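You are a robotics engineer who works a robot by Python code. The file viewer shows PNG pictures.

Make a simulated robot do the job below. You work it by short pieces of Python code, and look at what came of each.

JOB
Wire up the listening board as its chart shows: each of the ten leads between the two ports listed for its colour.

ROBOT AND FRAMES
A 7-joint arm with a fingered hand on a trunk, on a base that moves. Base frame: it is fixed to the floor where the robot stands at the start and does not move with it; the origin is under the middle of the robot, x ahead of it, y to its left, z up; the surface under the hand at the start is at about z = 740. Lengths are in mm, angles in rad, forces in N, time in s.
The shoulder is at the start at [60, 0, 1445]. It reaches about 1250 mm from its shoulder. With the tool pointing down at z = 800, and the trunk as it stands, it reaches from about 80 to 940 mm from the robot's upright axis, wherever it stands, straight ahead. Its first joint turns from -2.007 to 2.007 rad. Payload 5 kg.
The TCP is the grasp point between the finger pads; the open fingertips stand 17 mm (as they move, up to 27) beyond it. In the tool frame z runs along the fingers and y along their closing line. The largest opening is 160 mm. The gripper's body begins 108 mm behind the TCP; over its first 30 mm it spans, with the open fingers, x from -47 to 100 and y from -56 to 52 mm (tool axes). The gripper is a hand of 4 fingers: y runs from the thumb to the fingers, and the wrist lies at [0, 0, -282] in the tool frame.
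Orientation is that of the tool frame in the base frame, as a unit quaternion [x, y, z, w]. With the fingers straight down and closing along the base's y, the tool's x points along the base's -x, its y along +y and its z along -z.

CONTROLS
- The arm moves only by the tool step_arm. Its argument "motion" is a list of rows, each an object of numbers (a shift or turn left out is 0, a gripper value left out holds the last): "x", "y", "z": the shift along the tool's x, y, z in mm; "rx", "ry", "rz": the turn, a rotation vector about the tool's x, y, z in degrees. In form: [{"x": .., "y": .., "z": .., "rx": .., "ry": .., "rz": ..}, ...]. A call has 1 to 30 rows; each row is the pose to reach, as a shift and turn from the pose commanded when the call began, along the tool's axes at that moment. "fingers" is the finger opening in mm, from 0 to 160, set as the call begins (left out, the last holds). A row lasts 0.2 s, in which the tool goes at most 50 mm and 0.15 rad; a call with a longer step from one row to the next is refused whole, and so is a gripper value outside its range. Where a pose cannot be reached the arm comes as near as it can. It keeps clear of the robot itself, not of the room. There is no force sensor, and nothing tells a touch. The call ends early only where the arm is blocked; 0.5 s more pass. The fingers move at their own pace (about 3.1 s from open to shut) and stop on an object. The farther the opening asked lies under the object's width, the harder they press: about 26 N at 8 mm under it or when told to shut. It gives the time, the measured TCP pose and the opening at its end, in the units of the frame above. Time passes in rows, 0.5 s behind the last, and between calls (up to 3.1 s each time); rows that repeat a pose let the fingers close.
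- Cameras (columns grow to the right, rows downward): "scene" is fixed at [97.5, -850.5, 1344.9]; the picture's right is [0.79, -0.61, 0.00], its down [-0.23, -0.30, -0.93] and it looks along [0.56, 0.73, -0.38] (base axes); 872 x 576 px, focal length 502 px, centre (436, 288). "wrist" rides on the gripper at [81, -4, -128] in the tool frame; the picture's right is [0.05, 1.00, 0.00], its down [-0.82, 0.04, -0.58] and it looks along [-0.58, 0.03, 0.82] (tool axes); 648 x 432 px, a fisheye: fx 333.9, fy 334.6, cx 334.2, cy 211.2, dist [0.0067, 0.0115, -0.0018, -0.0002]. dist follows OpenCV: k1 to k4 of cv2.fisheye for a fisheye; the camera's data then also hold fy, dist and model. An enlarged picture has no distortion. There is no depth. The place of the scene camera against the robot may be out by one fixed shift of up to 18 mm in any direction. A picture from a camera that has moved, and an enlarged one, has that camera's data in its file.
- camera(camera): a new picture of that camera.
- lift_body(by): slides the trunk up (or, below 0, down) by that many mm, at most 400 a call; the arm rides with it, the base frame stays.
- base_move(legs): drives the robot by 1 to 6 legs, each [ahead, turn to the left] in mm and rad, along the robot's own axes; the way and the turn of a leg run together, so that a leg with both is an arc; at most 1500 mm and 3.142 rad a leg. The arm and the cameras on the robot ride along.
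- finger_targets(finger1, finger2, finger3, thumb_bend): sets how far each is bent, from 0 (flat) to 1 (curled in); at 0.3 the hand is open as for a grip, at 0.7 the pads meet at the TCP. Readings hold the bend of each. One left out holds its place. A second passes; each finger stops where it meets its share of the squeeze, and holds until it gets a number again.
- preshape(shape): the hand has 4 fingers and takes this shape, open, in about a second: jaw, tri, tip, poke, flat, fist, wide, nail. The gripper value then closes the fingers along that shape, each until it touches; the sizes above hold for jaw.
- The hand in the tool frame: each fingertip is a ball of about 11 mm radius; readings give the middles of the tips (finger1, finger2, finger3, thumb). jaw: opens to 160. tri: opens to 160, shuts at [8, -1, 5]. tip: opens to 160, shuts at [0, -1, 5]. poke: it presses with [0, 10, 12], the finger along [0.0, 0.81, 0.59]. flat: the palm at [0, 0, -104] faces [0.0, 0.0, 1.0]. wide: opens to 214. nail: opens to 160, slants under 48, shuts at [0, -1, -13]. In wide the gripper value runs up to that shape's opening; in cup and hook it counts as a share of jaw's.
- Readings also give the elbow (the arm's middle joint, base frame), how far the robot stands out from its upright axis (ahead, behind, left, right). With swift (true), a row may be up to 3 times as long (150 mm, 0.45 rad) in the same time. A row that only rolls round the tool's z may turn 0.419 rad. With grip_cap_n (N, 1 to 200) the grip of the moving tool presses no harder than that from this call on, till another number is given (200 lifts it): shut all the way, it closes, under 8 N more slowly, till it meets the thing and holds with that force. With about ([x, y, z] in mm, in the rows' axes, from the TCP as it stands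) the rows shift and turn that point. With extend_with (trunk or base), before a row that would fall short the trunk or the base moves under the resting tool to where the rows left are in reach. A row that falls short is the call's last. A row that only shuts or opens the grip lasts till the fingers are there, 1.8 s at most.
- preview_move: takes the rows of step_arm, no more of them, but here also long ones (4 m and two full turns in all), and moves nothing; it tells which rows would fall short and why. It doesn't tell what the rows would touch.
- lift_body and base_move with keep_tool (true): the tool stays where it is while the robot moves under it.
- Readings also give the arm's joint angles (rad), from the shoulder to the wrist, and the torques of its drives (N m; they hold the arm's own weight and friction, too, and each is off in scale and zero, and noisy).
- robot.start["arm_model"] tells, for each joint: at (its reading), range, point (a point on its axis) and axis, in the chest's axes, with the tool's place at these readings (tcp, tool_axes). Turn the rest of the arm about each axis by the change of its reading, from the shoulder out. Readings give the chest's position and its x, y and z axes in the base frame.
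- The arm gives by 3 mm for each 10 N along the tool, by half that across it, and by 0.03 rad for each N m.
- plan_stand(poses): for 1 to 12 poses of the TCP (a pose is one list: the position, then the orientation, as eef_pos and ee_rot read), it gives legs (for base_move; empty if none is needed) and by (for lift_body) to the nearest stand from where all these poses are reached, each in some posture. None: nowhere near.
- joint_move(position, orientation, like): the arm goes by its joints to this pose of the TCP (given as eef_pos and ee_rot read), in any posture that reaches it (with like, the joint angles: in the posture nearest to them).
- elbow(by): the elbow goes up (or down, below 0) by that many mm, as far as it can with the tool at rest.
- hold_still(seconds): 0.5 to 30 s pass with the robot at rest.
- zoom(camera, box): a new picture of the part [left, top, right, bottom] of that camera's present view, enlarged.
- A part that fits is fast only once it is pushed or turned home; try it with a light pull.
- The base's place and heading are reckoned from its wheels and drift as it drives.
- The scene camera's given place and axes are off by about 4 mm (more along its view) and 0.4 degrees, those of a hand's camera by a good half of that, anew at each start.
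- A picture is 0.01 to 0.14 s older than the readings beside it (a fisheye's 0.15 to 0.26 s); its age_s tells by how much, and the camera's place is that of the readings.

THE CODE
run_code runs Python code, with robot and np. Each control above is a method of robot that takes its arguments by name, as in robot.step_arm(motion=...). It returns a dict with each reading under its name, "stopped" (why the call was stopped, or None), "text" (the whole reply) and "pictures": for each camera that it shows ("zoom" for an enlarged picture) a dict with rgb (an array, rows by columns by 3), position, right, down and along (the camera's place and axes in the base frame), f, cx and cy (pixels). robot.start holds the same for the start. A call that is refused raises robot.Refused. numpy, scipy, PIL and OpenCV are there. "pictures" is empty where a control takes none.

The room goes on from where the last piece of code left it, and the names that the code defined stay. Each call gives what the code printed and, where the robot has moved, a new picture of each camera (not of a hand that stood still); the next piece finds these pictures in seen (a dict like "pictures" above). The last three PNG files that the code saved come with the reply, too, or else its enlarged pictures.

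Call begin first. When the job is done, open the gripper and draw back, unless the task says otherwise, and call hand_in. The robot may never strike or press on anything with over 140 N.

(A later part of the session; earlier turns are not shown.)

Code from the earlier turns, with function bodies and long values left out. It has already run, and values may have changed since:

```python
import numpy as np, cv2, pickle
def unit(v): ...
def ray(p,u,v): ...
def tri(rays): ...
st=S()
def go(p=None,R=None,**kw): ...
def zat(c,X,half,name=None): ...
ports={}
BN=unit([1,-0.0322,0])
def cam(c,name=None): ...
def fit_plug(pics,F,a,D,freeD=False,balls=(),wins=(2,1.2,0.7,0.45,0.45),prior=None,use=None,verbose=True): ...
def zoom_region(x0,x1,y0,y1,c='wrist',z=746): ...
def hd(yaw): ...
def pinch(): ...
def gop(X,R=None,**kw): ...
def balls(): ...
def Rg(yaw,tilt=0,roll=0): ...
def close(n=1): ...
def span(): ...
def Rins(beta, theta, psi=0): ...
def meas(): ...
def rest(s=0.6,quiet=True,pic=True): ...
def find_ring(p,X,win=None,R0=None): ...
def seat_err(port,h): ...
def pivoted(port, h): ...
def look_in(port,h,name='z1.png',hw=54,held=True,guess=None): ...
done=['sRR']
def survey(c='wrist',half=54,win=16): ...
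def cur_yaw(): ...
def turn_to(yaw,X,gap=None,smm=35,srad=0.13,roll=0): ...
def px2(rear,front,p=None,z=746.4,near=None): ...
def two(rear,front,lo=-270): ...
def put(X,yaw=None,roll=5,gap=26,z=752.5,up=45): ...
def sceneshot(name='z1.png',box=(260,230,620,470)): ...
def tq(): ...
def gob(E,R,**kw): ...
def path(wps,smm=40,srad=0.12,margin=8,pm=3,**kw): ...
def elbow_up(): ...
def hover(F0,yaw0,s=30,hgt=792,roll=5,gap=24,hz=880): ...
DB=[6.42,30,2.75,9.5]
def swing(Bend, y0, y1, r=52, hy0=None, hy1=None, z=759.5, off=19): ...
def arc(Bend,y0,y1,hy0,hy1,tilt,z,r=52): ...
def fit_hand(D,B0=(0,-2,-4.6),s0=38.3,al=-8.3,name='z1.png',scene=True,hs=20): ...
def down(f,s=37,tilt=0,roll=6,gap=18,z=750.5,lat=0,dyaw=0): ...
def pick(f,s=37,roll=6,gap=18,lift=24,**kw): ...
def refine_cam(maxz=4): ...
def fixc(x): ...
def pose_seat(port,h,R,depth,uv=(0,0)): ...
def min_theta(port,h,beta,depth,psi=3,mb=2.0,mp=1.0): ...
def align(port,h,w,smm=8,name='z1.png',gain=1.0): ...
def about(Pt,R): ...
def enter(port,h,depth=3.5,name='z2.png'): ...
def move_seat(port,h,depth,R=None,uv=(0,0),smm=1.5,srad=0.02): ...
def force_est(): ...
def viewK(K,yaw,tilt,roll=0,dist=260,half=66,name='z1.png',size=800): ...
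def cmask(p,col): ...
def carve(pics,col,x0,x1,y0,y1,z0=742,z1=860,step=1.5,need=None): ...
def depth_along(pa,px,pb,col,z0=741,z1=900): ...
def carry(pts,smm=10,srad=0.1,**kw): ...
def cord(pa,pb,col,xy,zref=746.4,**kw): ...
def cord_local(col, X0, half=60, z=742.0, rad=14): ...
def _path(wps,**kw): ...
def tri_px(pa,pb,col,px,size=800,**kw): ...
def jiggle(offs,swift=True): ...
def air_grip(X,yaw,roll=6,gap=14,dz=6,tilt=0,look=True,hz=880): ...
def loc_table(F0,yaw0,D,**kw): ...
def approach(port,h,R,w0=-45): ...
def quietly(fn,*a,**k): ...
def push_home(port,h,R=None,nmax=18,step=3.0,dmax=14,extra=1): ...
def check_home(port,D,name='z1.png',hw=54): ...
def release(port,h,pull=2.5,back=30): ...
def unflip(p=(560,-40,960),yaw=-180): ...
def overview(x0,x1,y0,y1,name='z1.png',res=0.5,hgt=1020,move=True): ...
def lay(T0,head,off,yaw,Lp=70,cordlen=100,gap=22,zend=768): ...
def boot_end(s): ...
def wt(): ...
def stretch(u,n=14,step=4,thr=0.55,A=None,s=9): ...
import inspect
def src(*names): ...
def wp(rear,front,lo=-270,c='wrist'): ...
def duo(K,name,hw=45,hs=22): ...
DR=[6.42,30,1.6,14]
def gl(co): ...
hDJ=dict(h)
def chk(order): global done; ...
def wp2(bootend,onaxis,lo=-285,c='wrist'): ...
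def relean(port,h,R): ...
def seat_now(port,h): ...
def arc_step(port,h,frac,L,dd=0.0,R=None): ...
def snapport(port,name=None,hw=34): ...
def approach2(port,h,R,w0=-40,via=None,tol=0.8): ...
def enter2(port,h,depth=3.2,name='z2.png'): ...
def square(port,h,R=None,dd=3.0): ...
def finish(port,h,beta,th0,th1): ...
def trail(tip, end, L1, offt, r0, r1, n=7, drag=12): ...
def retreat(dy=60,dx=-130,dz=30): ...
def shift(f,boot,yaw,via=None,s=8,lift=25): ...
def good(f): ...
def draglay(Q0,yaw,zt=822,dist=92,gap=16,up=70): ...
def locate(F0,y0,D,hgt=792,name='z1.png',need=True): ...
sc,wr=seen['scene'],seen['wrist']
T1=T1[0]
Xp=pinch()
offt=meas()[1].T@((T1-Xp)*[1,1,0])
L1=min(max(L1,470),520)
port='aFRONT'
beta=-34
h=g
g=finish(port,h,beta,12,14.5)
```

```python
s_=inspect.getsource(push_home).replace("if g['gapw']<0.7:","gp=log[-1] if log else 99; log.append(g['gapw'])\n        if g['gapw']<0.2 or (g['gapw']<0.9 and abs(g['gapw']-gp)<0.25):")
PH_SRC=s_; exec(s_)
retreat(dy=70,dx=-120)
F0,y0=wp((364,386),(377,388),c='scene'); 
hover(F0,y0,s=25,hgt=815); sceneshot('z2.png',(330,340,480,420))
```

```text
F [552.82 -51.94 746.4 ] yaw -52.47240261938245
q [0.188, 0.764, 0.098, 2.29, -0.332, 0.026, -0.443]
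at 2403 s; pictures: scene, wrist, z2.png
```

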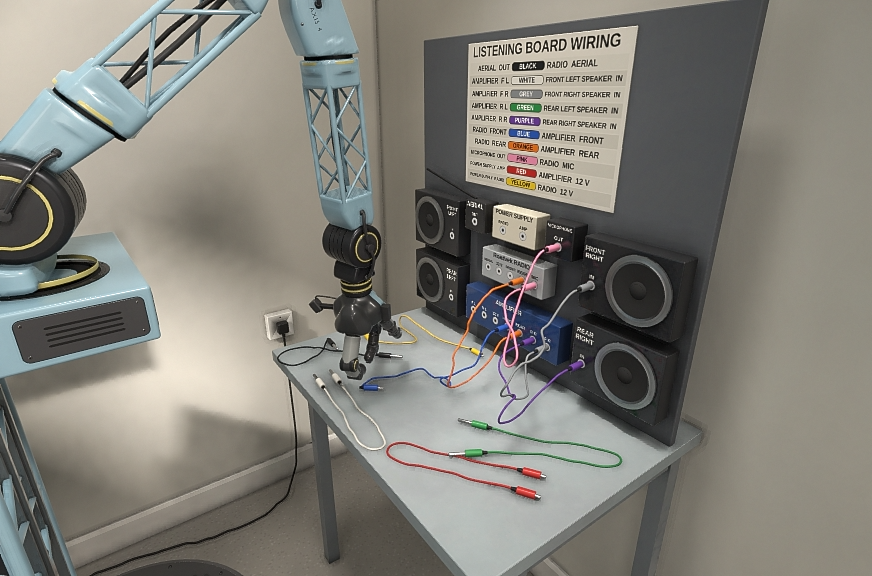

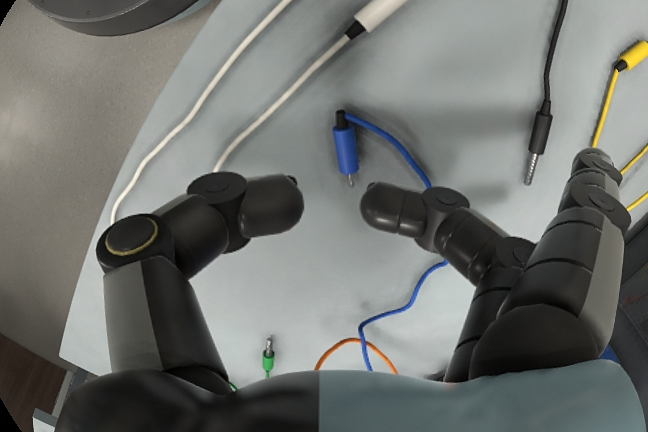

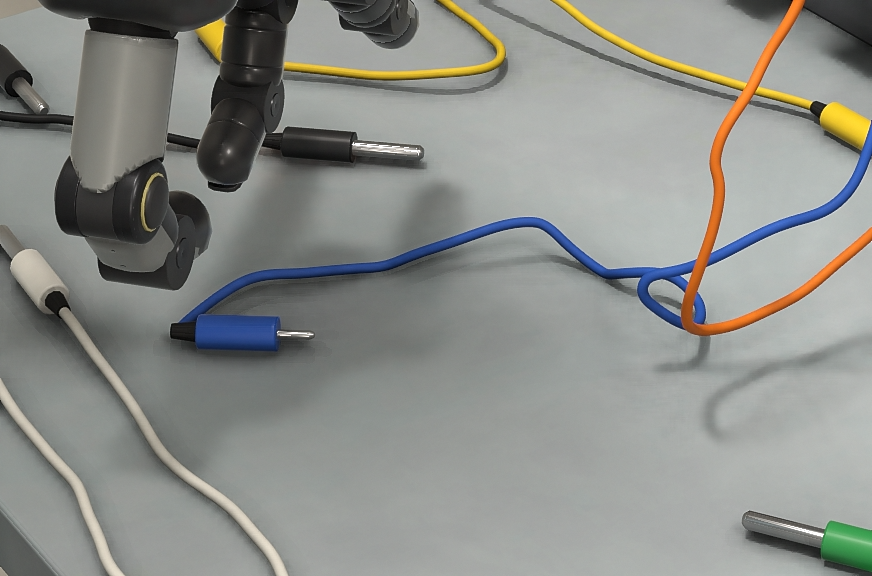

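```python
F0,y0=wp2((340,111),(349,172))
f=locate(F0,y0,DR,name='z3.png')
down(f,s=8,gap=19,z=752.5); close(1); go(st.p+[0,0,25],smm=8,quiet=True); print(span())
A_=ports['aFRONT']-BN*40; u_=unit(hd(140)+[0,0,0.06])
carry([((545,-40,820),(-100,0,0)),((520,-10,850),(-170,0,0)),(A_+u_*440,(-220,0,0))],smm=14,srad=0.12); rest(); sceneshot('z2.png',(270,260,560,440))
```

```text
F [559.23 -37.54 746.4 ] yaw -41.11597207604038
q [0.161, 0.82, 0.093, 2.272, -0.421, 0.0, -0.529]
[561.68 -34.04 746.39] -40.9 [[48, 8, 13, 0, 3]]
down err along -1.5 left -0.5 z -0.8 tips z [767.73 753.34 767.41 750.54] gap 18.7
closed gap 7.0 span 28.9 [  0.3  12.1 -12.3] [  0.2 -16.8 -14.2]
28.9
at 2421 s; pictures: scene, wrist, z1.png, z3.png, z2.png
```

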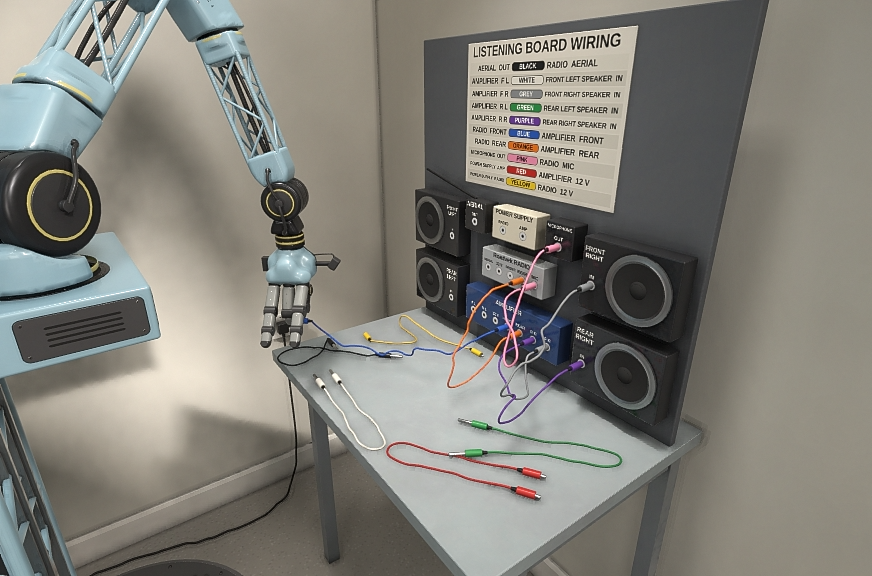

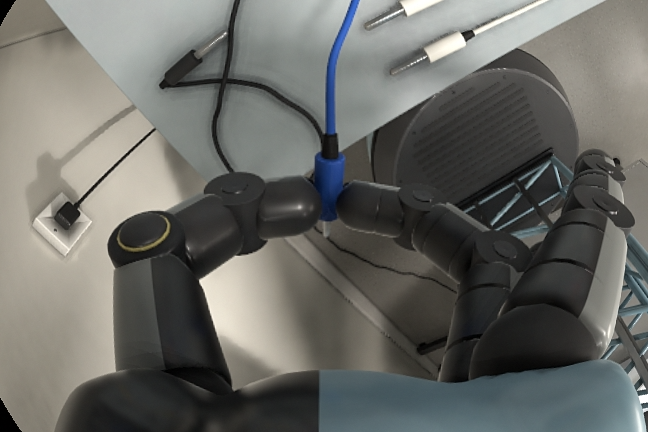

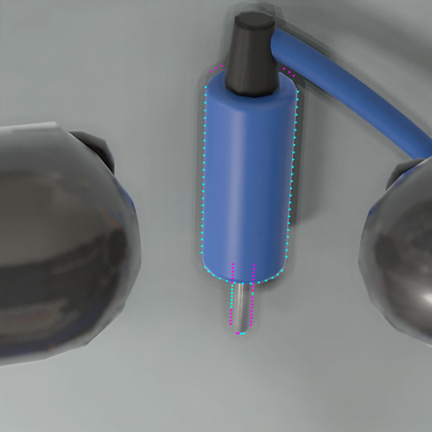

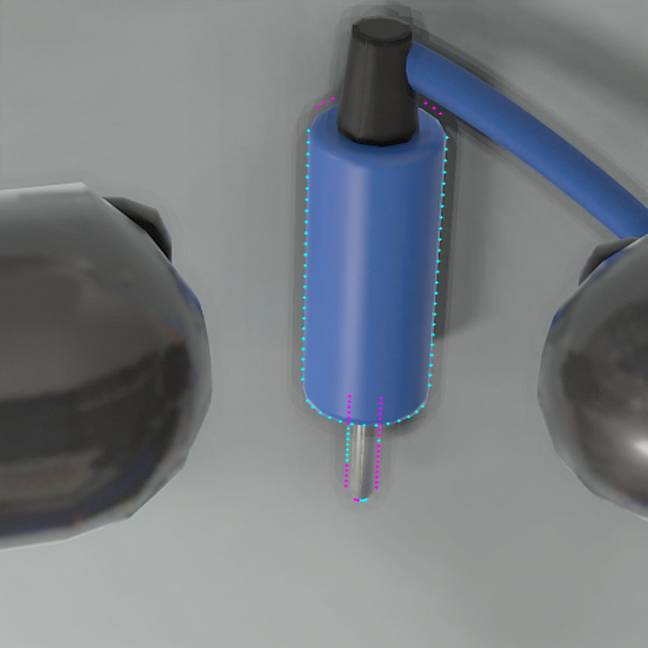

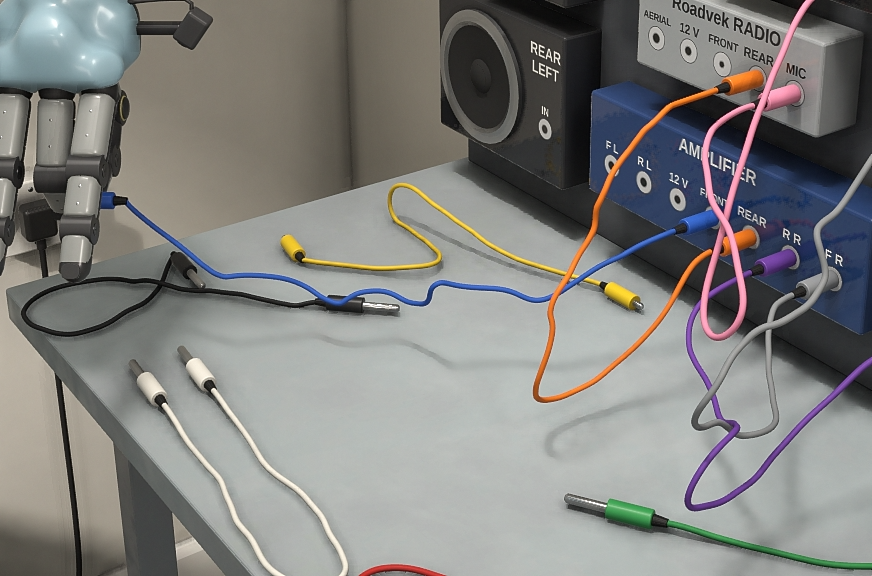

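```python
stretch(u_,n=26,step=4,thr=0.45); print(np.linalg.norm(boot_end(8)-A_),span()); sceneshot('z2.png',(240,260,560,440))
carry([(A_+u_*450,(-220,0,0)),((545,30,830),(-215,0,0)),((560,-15,790),(-200,0,5))],smm=14,srad=0.1)
put((560,-15),yaw=-200,up=45); sceneshot('z1.png',(300,290,560,440))
```

```text
0.1 0.15 0.01 0.17 0.08 0.03 0.05 0.01 0.14 0.11 0.06 0.19 0.08 0.13 0.15 0.09 0.03 0.21 0.18 0.4 0.46 493.54929575023004 28.9
at 2445 s; pictures: scene, wrist, z2.png, z1.png
```

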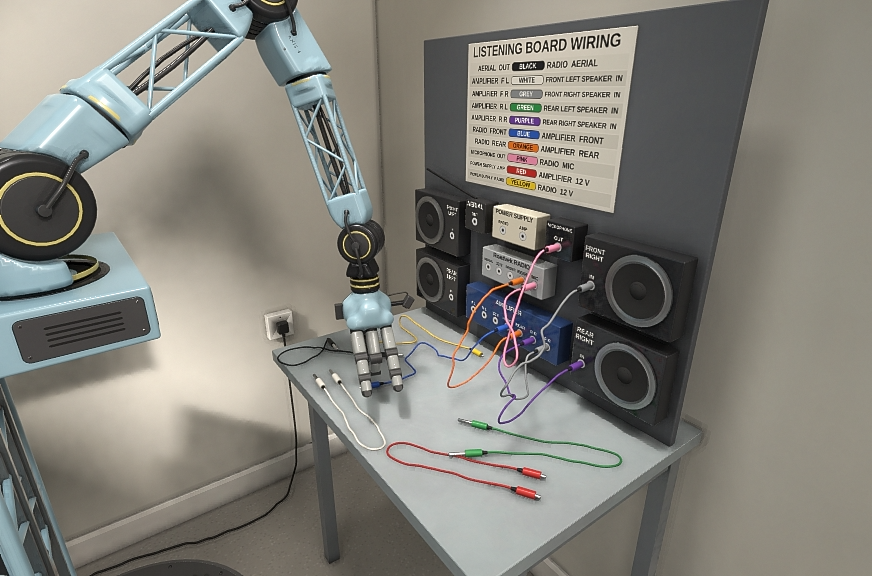

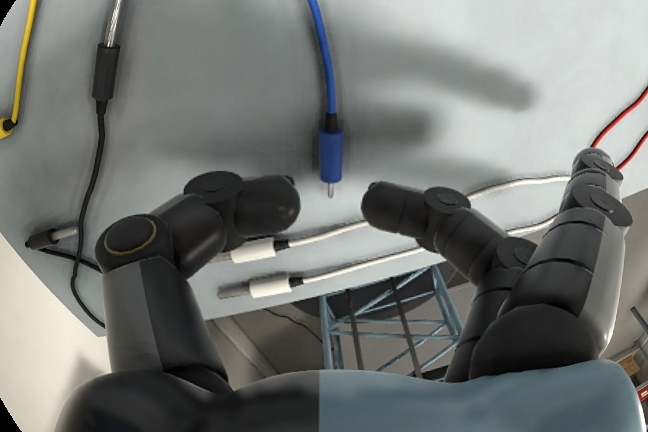

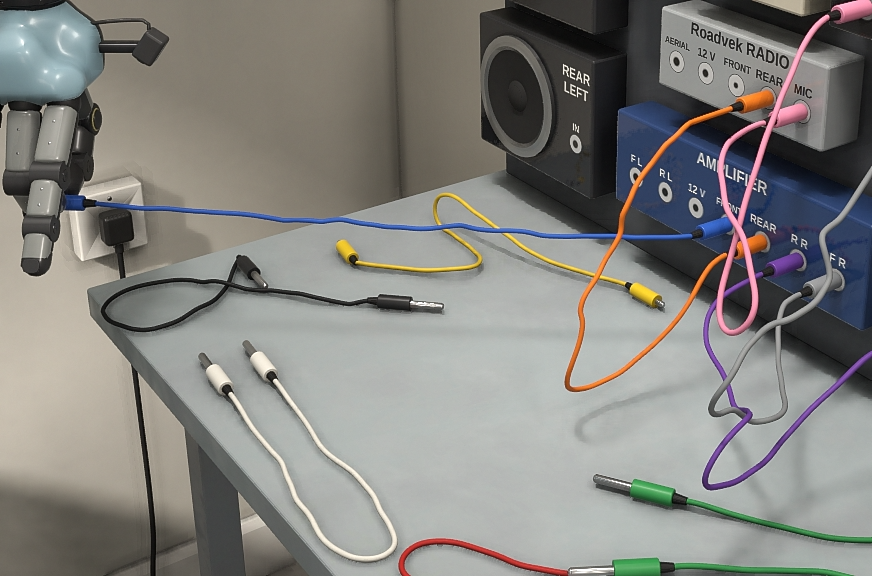

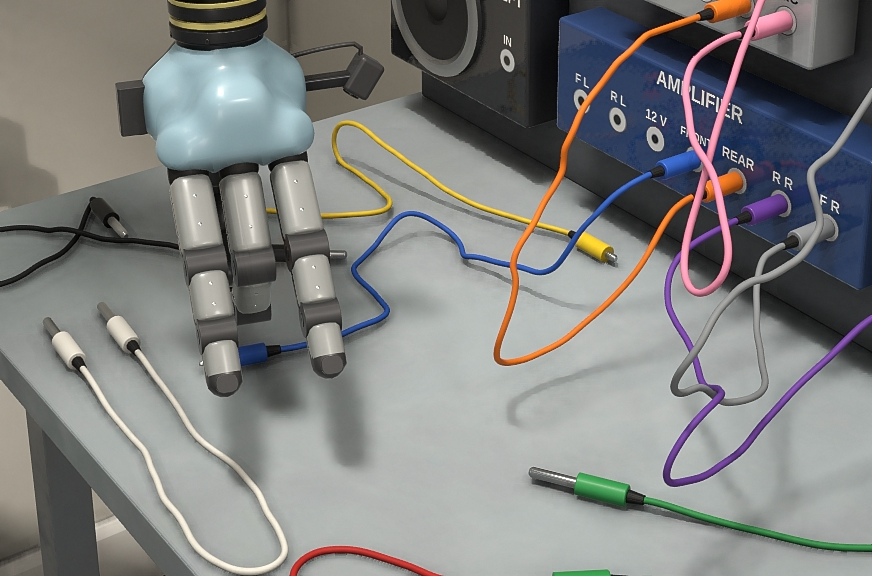

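```python
F0,y0=wp2((331,113),(331,180))
f=locate(F0,y0,DR,name='z3.png')
pick(f,s=37,gap=18)
carry([((590,-20,880),(-195,0,5)),((600,-20,1010),(-140,0,0)),((630,-30,1040),(-70,0,0)),((680,-40,1020),(-40,-5,-10))],smm=18,srad=0.12)
rest(); sceneshot('z2.png',(340,220,600,440)); h=fit_hand(DR)
port='rFRONT'; beta=-32; print([min_theta(port,h,beta,d) for d in (0,5,14)])
```

```text
F [545.08 -14.63 746.4 ] yaw -197.4088005799074
q [-0.312, 0.887, -0.361, 2.138, 0.831, 0.269, 1.136]
[544.15 -14.95 746.38] 162.2 [[48, 26, 12, 0, 5]]
down err along 1.0 left -0.1 z -0.6 tips z [764.79 750.66 762.75 751.2 ] gap 17.7
closed gap 0.0 span 21.3 [  0.2   7.7 -13. ] [  0.3 -13.6 -15.2]
span 22.5
seat [-2.68 -3.99] s 38.8 alpha -10.6 side 1.6 [[33, 23, 13, 0, 5], [35, 19, 4, 1, 0]] span 22.7
[(np.float64(7.0), array([  4. ,  17.5, 153.2])), (np.float64(9.0), array([  3.9,  16.3, 152. ])), (np.float64(12.0), array([  2.7,  15.6, 150.4]))]
at 2464 s; pictures: scene, wrist, z3.png, z2.png, z1.png
```

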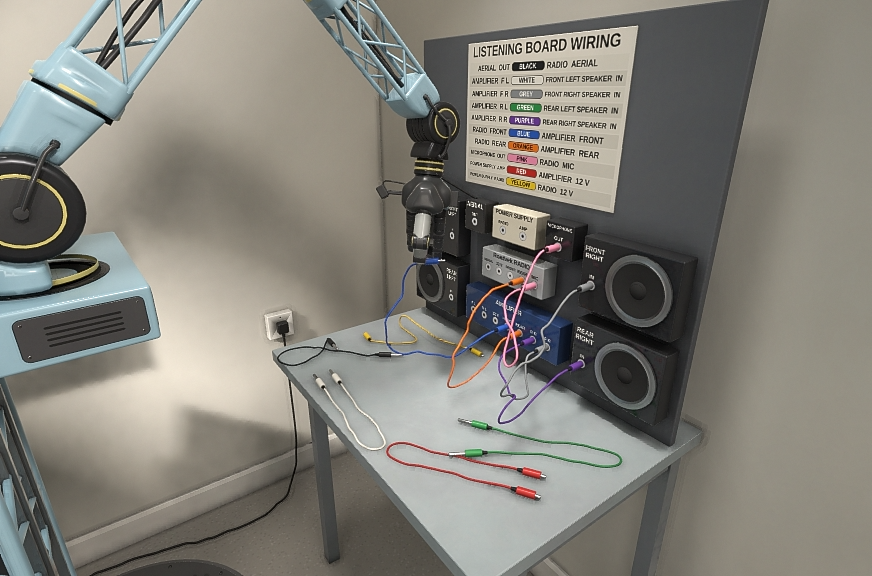

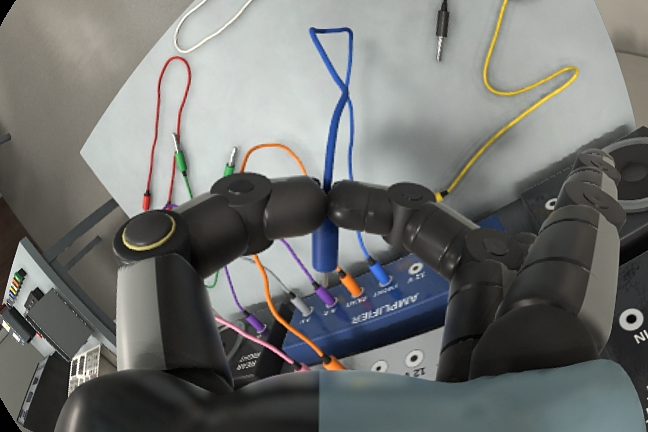

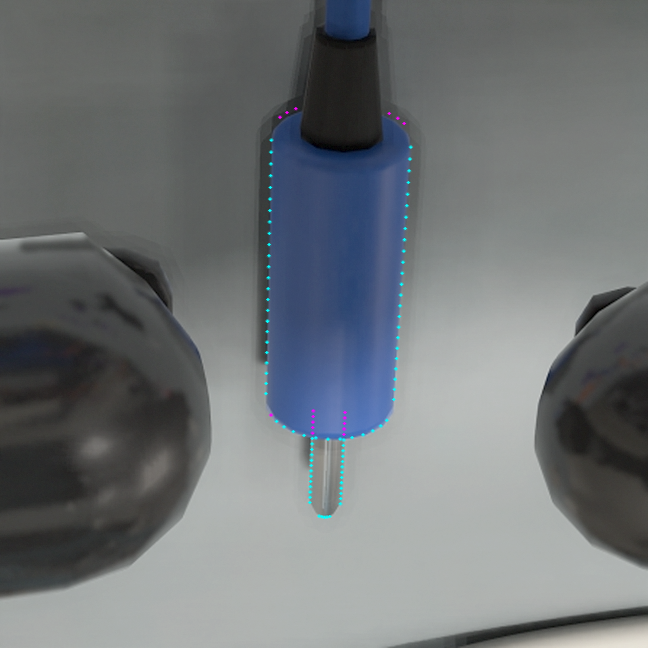

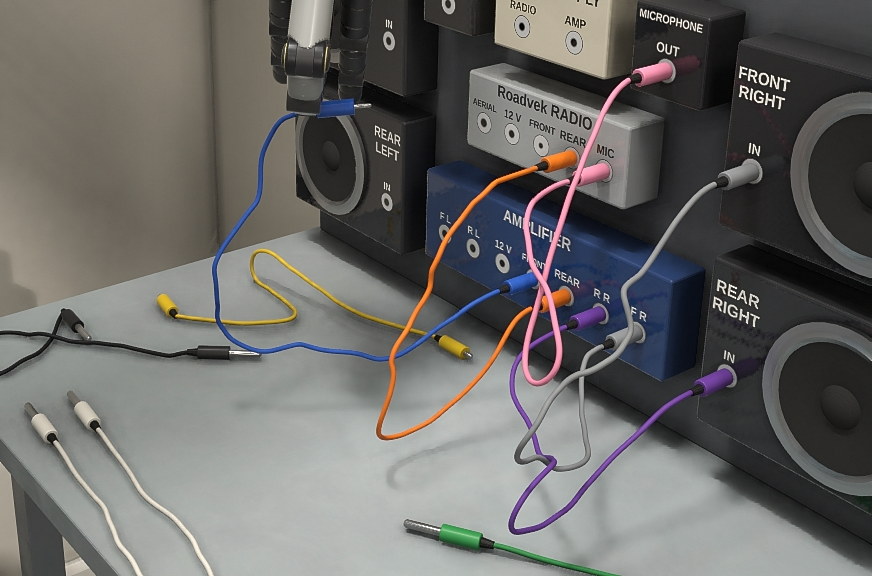

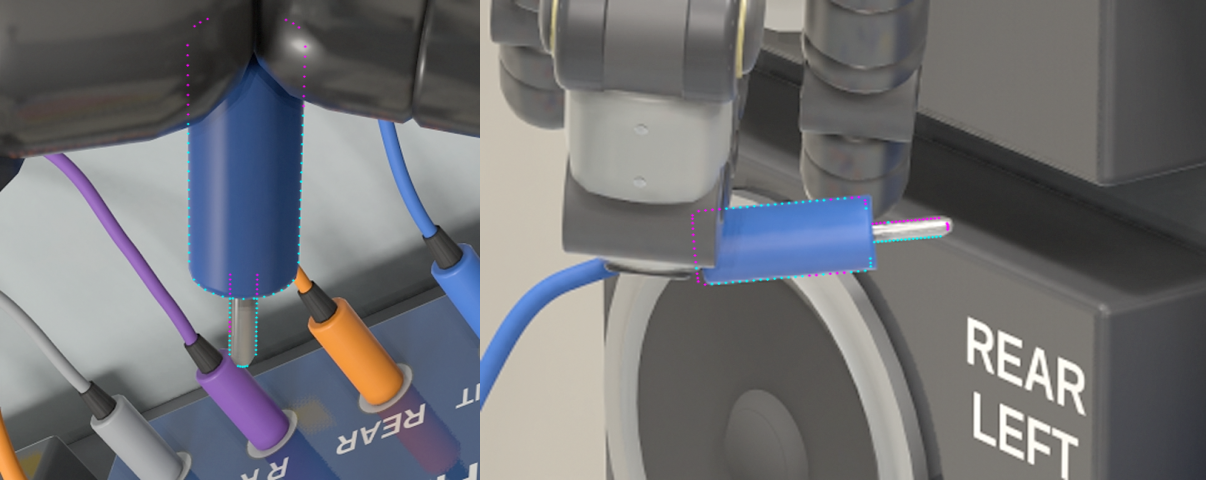

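```python
elbow_up()
h=approach2(port,h,Rins(beta,10,3),w0=-28,via=(-50,20,-35)); g=enter2(port,h,depth=3.8)
```

```text
ring 17.84/120 tip-port u,v,w [  0.05  -3.05 -29.57] axis u,v deg [-14.42  14.42] | seat [-2.87 -4.  ] s 38.8 alpha -10.5 side 1.8 shift [-0.61  0.53  0.34] [[32, 25, 13, 0, 5]] span 22.7
ring 17.82/116 tip-port u,v,w [  0.85  -0.06 -13.56] axis u,v deg [-14.25  14.61] | seat [-2.73 -4.01] s 38.7 alpha -10.5 side 1.7 shift [0.22 0.34 0.2 ] [[33, 19, 12, 0, 5]] span 22.7
ring 17.80/112 tip-port u,v,w [-0.5  -0.16 -2.55] axis u,v deg [-14.25  14.61] | seat [-2.66 -4.  ] s 38.7 alpha -10.5 side 1.6 shift [ 0.47 -0.62  0.11] [[32, 25, 11, 0, 5]] span 22.7
ring 17.64/106 tip-port u,v,w [-0.09  0.05  2.59] axis u,v deg [-15.12  13.91] | seat [-2.68 -3.98] s 38.4 alpha -10.4 side 2.7 shift [-0.53 -0.86 -0.71] [[31, 20, 13, 0, 4]] span 22.7
wrist torque change 1.1 clear 2.5
at 2474 s; pictures: scene, wrist, z1.png, z2.png
```

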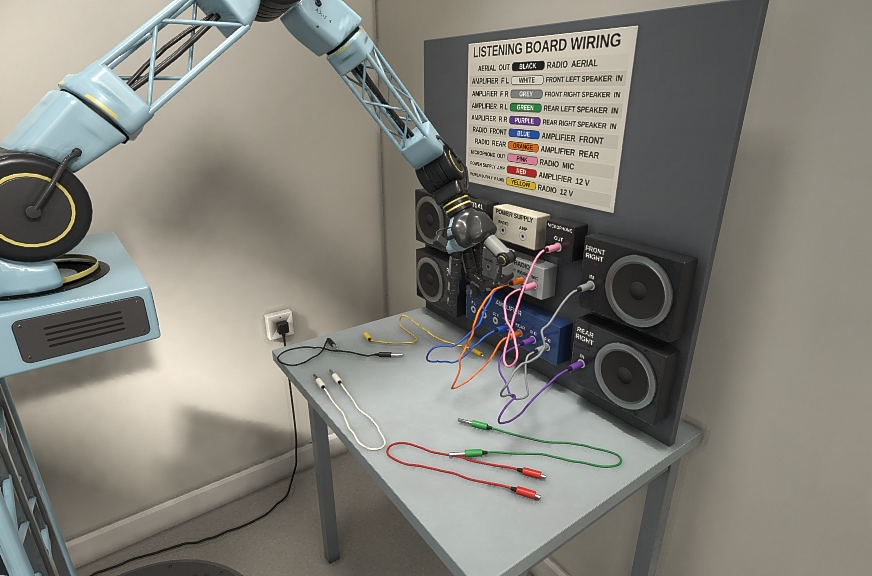

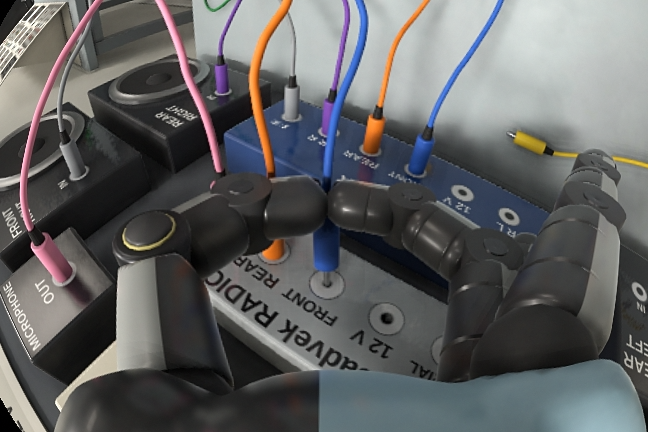

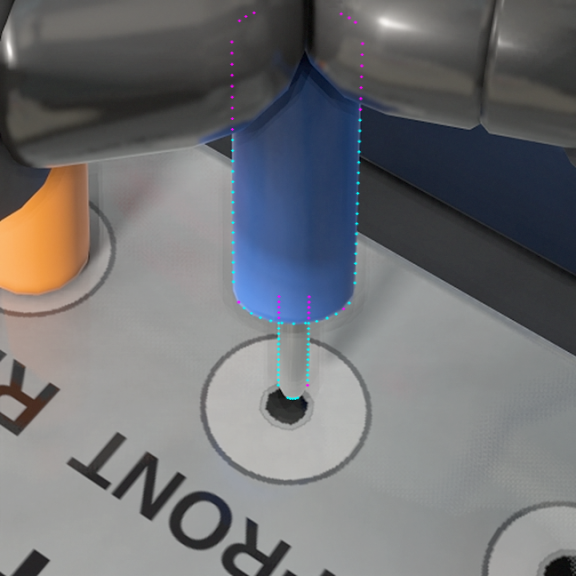

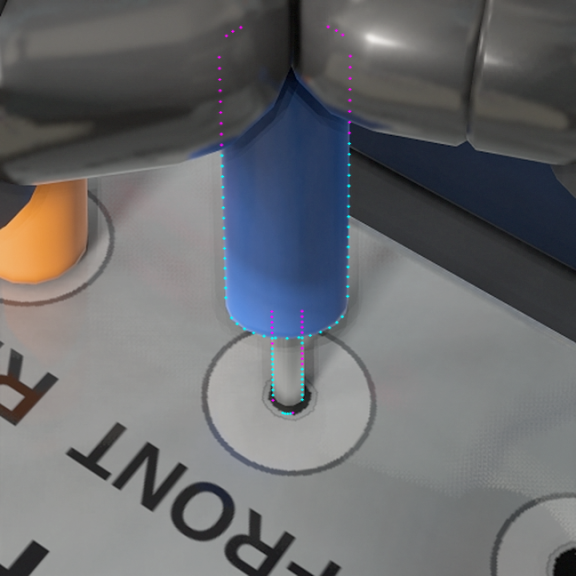

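```python
h=g; g=finish(port,h,beta,12,14.5)
```

```text
seat [  9.18  -8.87 -48.12] clear 4.2 [-1.8, -43.17, -2.69, -12.21, -1.02, -0.37, -0.17] defl [-3.2  -2.04 -2.78] span 22.9
seat [  4.12  -4.01 -48.1 ] clear 4.2 [-2.33, -42.93, -1.72, -11.92, -1.0, -0.39, -0.25] defl [-2.93 -1.58 -2.35] span 22.9
seat [ -0.16  -1.8  -46.3 ] clear 7.8 [-1.41, -42.31, -2.15, -12.58, -0.97, -0.51, -0.13] defl [-1.8  -1.47 -4.15] span 22.8
ring 85 body gap 7.4 axis u,v deg [-0.6   0.78] seat u,v,w [  0.48  -0.67 -45.59] s 38.2 [[22, 0, 11, 0, 0]] span 22.8
start gap 7.1 axis [ 0.69 -0.82] [[19, 0, 9, 0, 0]]
gap 5.6 give 1.2 seat [  0.65   1.16 -44.06] tq 0.8 clear [12.9 15.6] inl [19, 12] span 23.7
gap 4.2 give 3.2 seat [  0.63   0.68 -43.04] tq 1.9 clear [11.6 15. ] inl [21, 12] span 23.7
gap 1.4 give 1.8 seat [  0.45  -0.18 -38.94] tq 2.1 clear [ 7.9 16.2] inl [18, 13] span 23.7
gap -0.5 give 3.1 seat [  0.08  -0.07 -37.21] tq 2.5 clear [ 6.6 16.3] inl [19, 9] span 23.7
gap -0.6 give 4.1 seat [  0.17  -0.69 -36.39] tq 3.7 clear [ 6.4 16.1] inl [19, 9] span 23.7
light pull: tq 1.3 gap -0.0
rFRONT ring 58 gap -0.13 [[35, 0, 11, 5, 0]]
['sRR', 'aFR', 'aRR', 'sFR', 'rMIC', 'MIC', 'aREAR', 'rREAR', 'aFRONT', 'rFRONT']
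at 2495 s; pictures: scene, wrist, z3.png, z1.png
```

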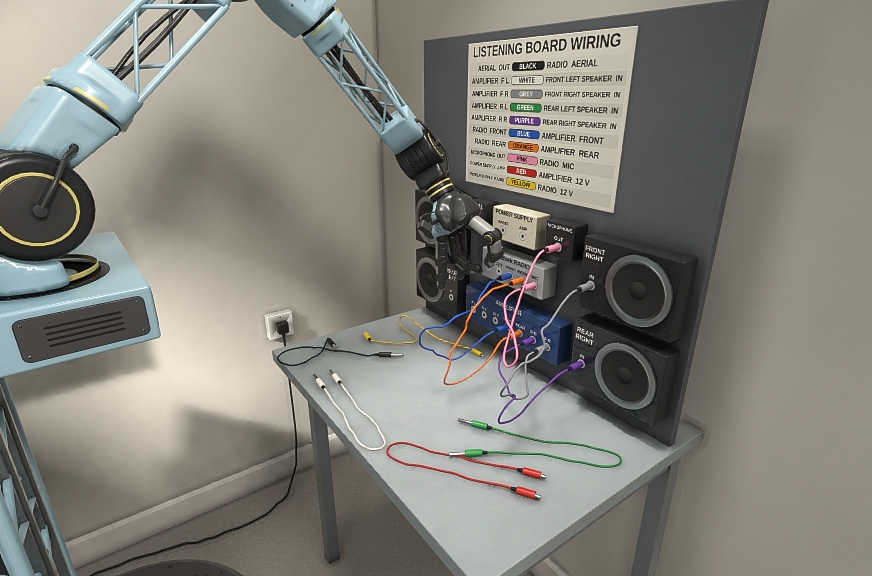

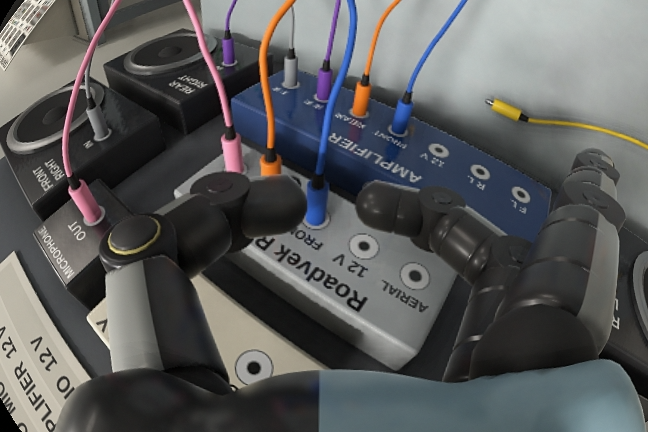

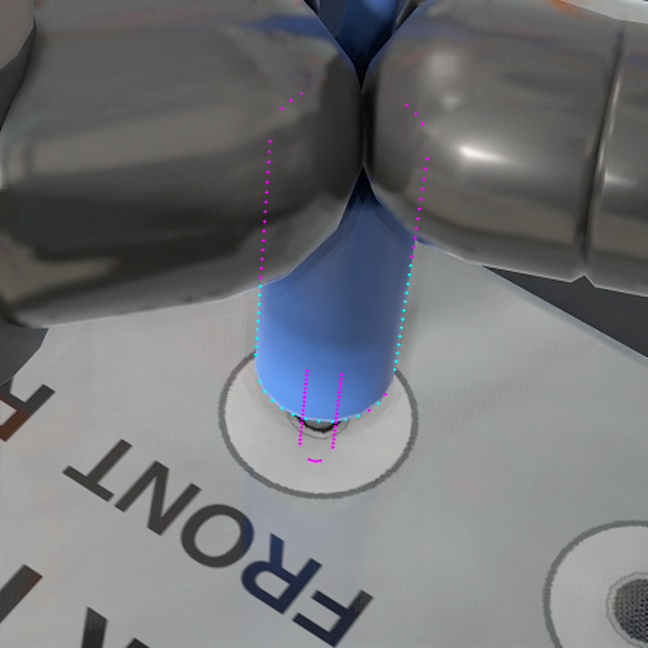

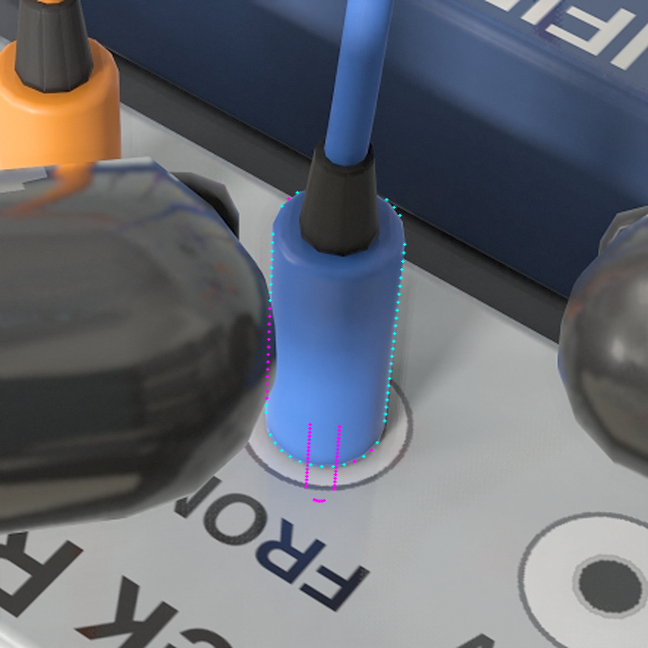

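```python
go(st.p+[-20,50,50],quiet=True,smm=15,margin=3,pm=0); go(st.p+[-130,0,10],quiet=True)
z=overview(520,880,-260,160,res=0.5,hgt=1060,name='z2.png')
pa=zoom_region(600,860,-220,40); cam('scene'); pb=zat('scene',[730,-110,860],75)
z=overview(440,800,-520,-160,res=0.45,hgt=1080)
```

```text
at 2512 s; pictures: scene, wrist, z2.png, z1.png
```

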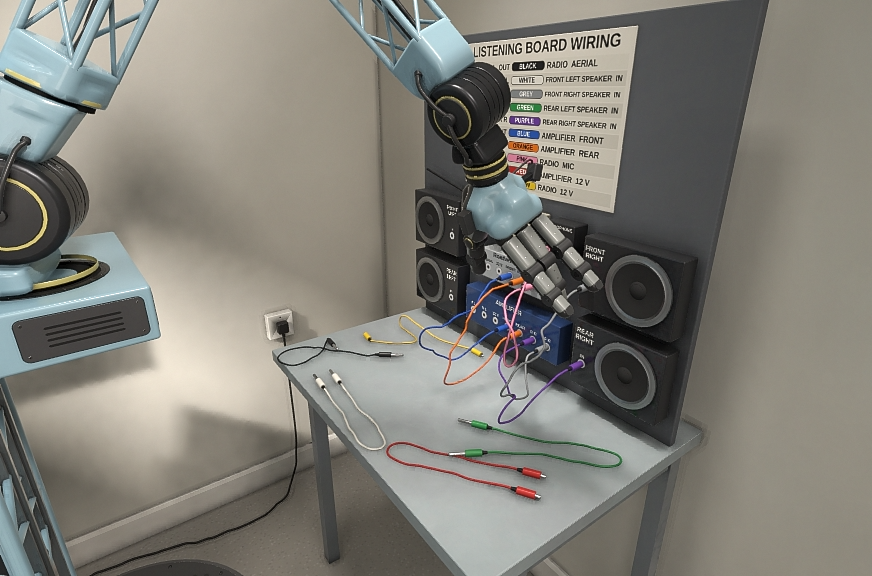

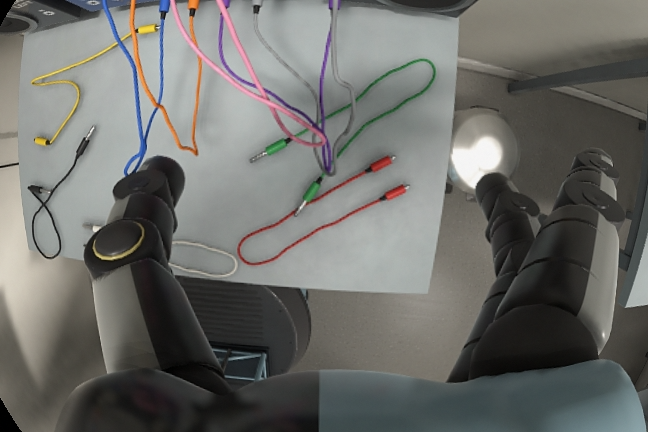

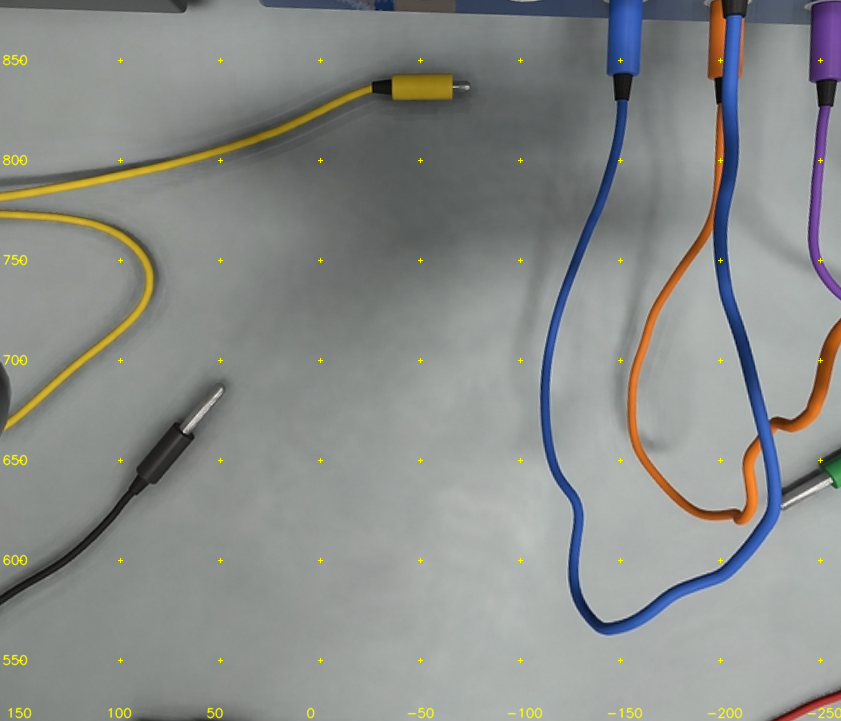

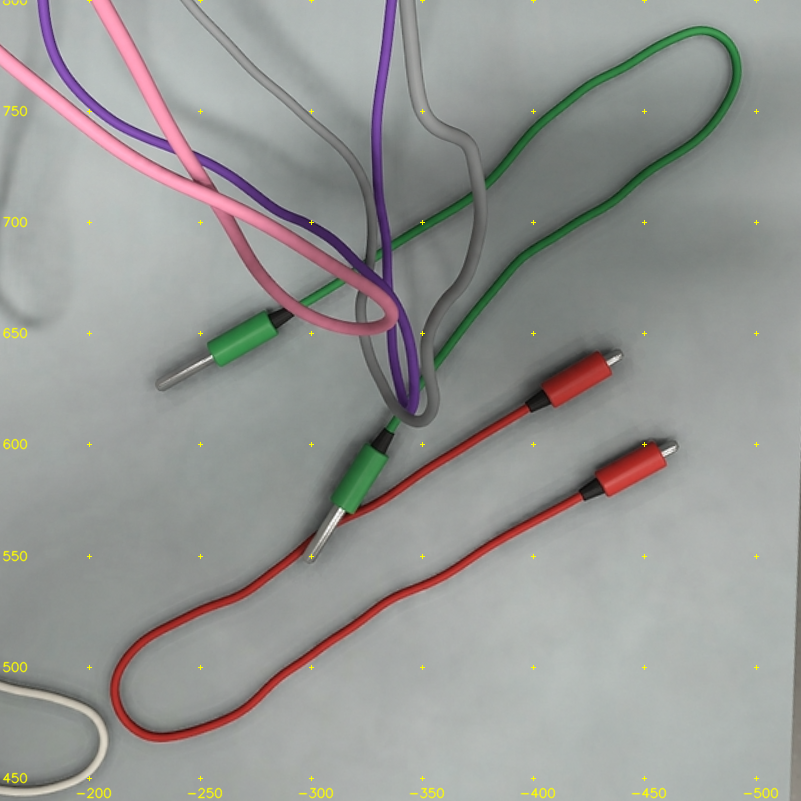

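```python
done_save=list(done)
def chk(order,bs=(-58,-50,-42,-32,-20,0)):
    global done
    done=list(done_save)
    for p_ in order:
        out=[]
        for b_ in bs:
            m=min_theta(p_,hDJ,b_,30,mp=2.0)
            out.append('%d:%s'%(b_,'-' if m is None else '%d(%.0f,t%.0f)'%(m[0],m[1][1],min(m[1][2],99))))
        print(p_,' '.join(out)); done.append(p_)
    done=list(done_save)
chk(['a12','pAMP','aRL','sRL','aFL','r12','pRADIO','rAER','AER','sFL']); print()
chk(['a12','pAMP','r12','pRADIO','aRL','sRL','rAER','AER','aFL','sFL']); print(done)
```

```text
a12 -58:10(28,t-14) -50:7(26,t-1) -42:7(23,t11) -32:7(18,t30) -20:13(11,t50) 0:-
pAMP -58:6(32,t99) -50:5(45,t99) -42:0(57,t99) -32:1(60,t99) -20:1(52,t99) 0:0(37,t99)
aRL -58:13(28,t-14) -50:13(26,t-4) -42:11(23,t10) -32:6(18,t30) -20:7(11,t54) 0:-
sRL -58:15(112,t-14) -50:15(106,t-3) -42:13(100,t10) -32:14(93,t27) -20:14(86,t51) 0:14(65,t94)
aFL -58:13(3,t-14) -50:14(2,t-4) -42:29(2,t0) -32:18(2,t23) -20:11(4,t51) 0:-
r12 -58:13(5,t99) -50:13(19,t99) -42:13(19,t99) -32:13(16,t99) -20:13(10,t99) 0:-
pRADIO -58:6(47,t99) -50:5(43,t99) -42:2(38,t99) -32:2(31,t99) -20:1(22,t99) 0:0(8,t99)
rAER -58:13(23,t99) -50:12(22,t99) -42:13(15,t99) -32:13(8,t99) -20:13(3,t99) 0:-
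AER -58:6(78,t99) -50:5(73,t99) -42:5(67,t99) -32:8(60,t99) -20:14(52,t99) 0:7(37,t99)
sFL -58:15(60,t99) -50:15(55,t99) -42:13(50,t99) -32:9(42,t99) -20:14(26,t99) 0:14(5,t99)

a12 -58:10(28,t-14) -50:7(26,t-1) -42:7(23,t11) -32:7(18,t30) -20:13(11,t50) 0:-
pAMP -58:6(32,t99) -50:5(45,t99) -42:0(57,t99) -32:1(60,t99) -20:1(52,t99) 0:0(37,t99)
r12 -58:13(24,t99) -50:13(22,t99) -42:13(19,t99) -32:13(16,t99) -20:13(10,t99) 0:-
pRADIO -58:6(47,t99) -50:5(43,t99) -42:2(38,t99) -32:2(31,t99) -20:1(22,t99) 0:0(8,t99)
aRL -58:13(28,t-14) -50:13(26,t-4) -42:11(23,t10) -32:6(18,t30) -20:7(11,t54) 0:-
sRL -58:15(112,t-14) -50:15(106,t-3) -42:13(100,t10) -32:14(93,t27) -20:14(86,t51) 0:14(65,t94)
rAER -58:13(24,t99) -50:12(22,t99) -42:13(15,t99) -32:13(8,t99) -20:13(3,t99) 0:-
AER -58:6(78,t99) -50:5(73,t99) -42:5(67,t99) -32:8(60,t99) -20:14(52,t99) 0:7(37,t99)
aFL -58:13(3,t-14) -50:14(2,t-4) -42:29(2,t0) -32:18(2,t23) -20:11(4,t51) 0:-
sFL -58:15(60,t99) -50:15(55,t99) -42:13(50,t99) -32:9(42,t99) -20:14(26,t99) 0:14(5,t99)
['sRR', 'aFR', 'aRR', 'sFR', 'rMIC', 'MIC', 'aREAR', 'rREAR', 'aFRONT', 'rFRONT']
at 2512 s; pictures: none, as the robot has not moved
```

```python
gop([540,-350,980],Rg(-180,0,0),quiet=True); turn_to(-60,[530,-400,930],gap=24)
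F0,y0=two((581,-430),(596,-457))
f=locate(F0,y0,DB,need=False)
for rp,Lp in [(2.75,9),(2.75,9.5),(2.75,10),(2.75,11),(2.5,10),(2.6,9.5)]:
    g=quietly(fit_plug,f['pics'],f['F'],f['a'],[6.42,30,rp,Lp],balls=balls(),wins=(0.5,0.3),verbose=False); print(rp,Lp,g['inl'])
```

```text
q [0.764, 0.962, 0.052, 1.744, 0.106, 0.41, -1.339]
[ 598.85 -454.43  746.39] -61.4 [[48, 2, 13, 1, 2]]
2.75 9 [[48, 3, 12, 0, 3]]
2.75 9.5 [[48, 4, 12, 0, 3]]
2.75 10 [[48, 4, 11, 6, 3]]
2.75 11 [[48, 2, 12, 0, 0]]
2.5 10 [[48, 15, 11, 6, 4]]
2.6 9.5 [[48, 14, 11, 6, 3]]
at 2520 s; pictures: scene, wrist, z1.png
```

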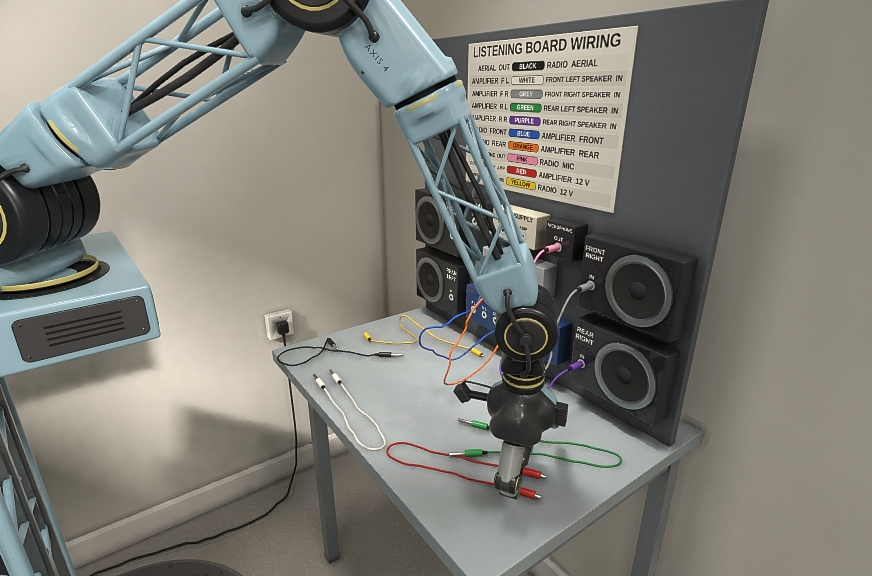

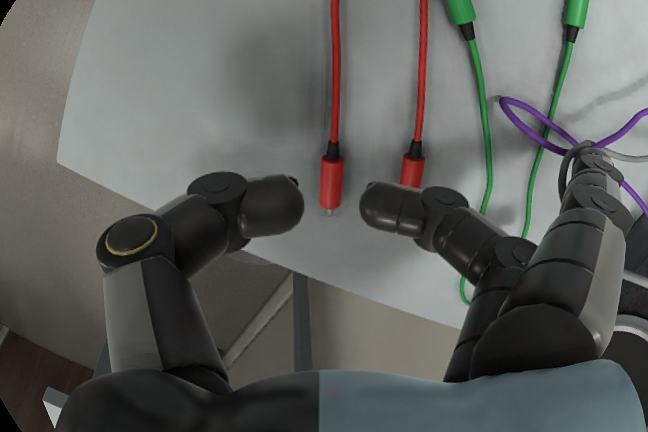

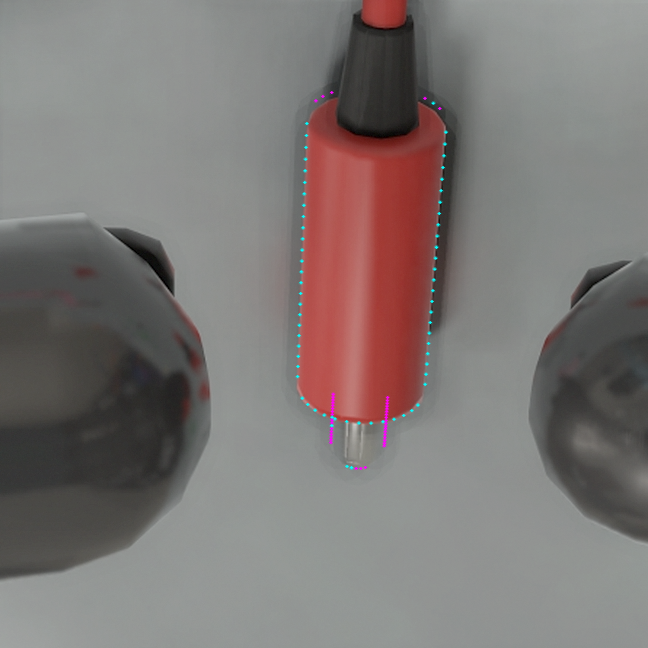

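```python
DB=[6.42,30,2.6,9.5]
pick(f,s=37,gap=18)
carry([((530,-440,800),(-70,0,5)),((490,-440,900),(-75,0,0)),((490,-380,1080),(-60,0,0)),((520,-340,1200),(-50,0,0))],smm=16,srad=0.1); rest(); sceneshot('z2.png',(360,330,640,540))
carry([((540,-350,1330),(-40,0,0))],smm=12); rest(2.0); print(span())
```

```text
down err along 0.6 left -1.5 z 0.1 tips z [767.18 752.34 764.97 751.32] gap 18.1
closed gap 0.0 span 20.1 [ -0.2   6.8 -11.6] [ -0.8 -13.3 -15.1]
span 20.1
20.3
at 2541 s; pictures: scene, wrist, z2.png
```

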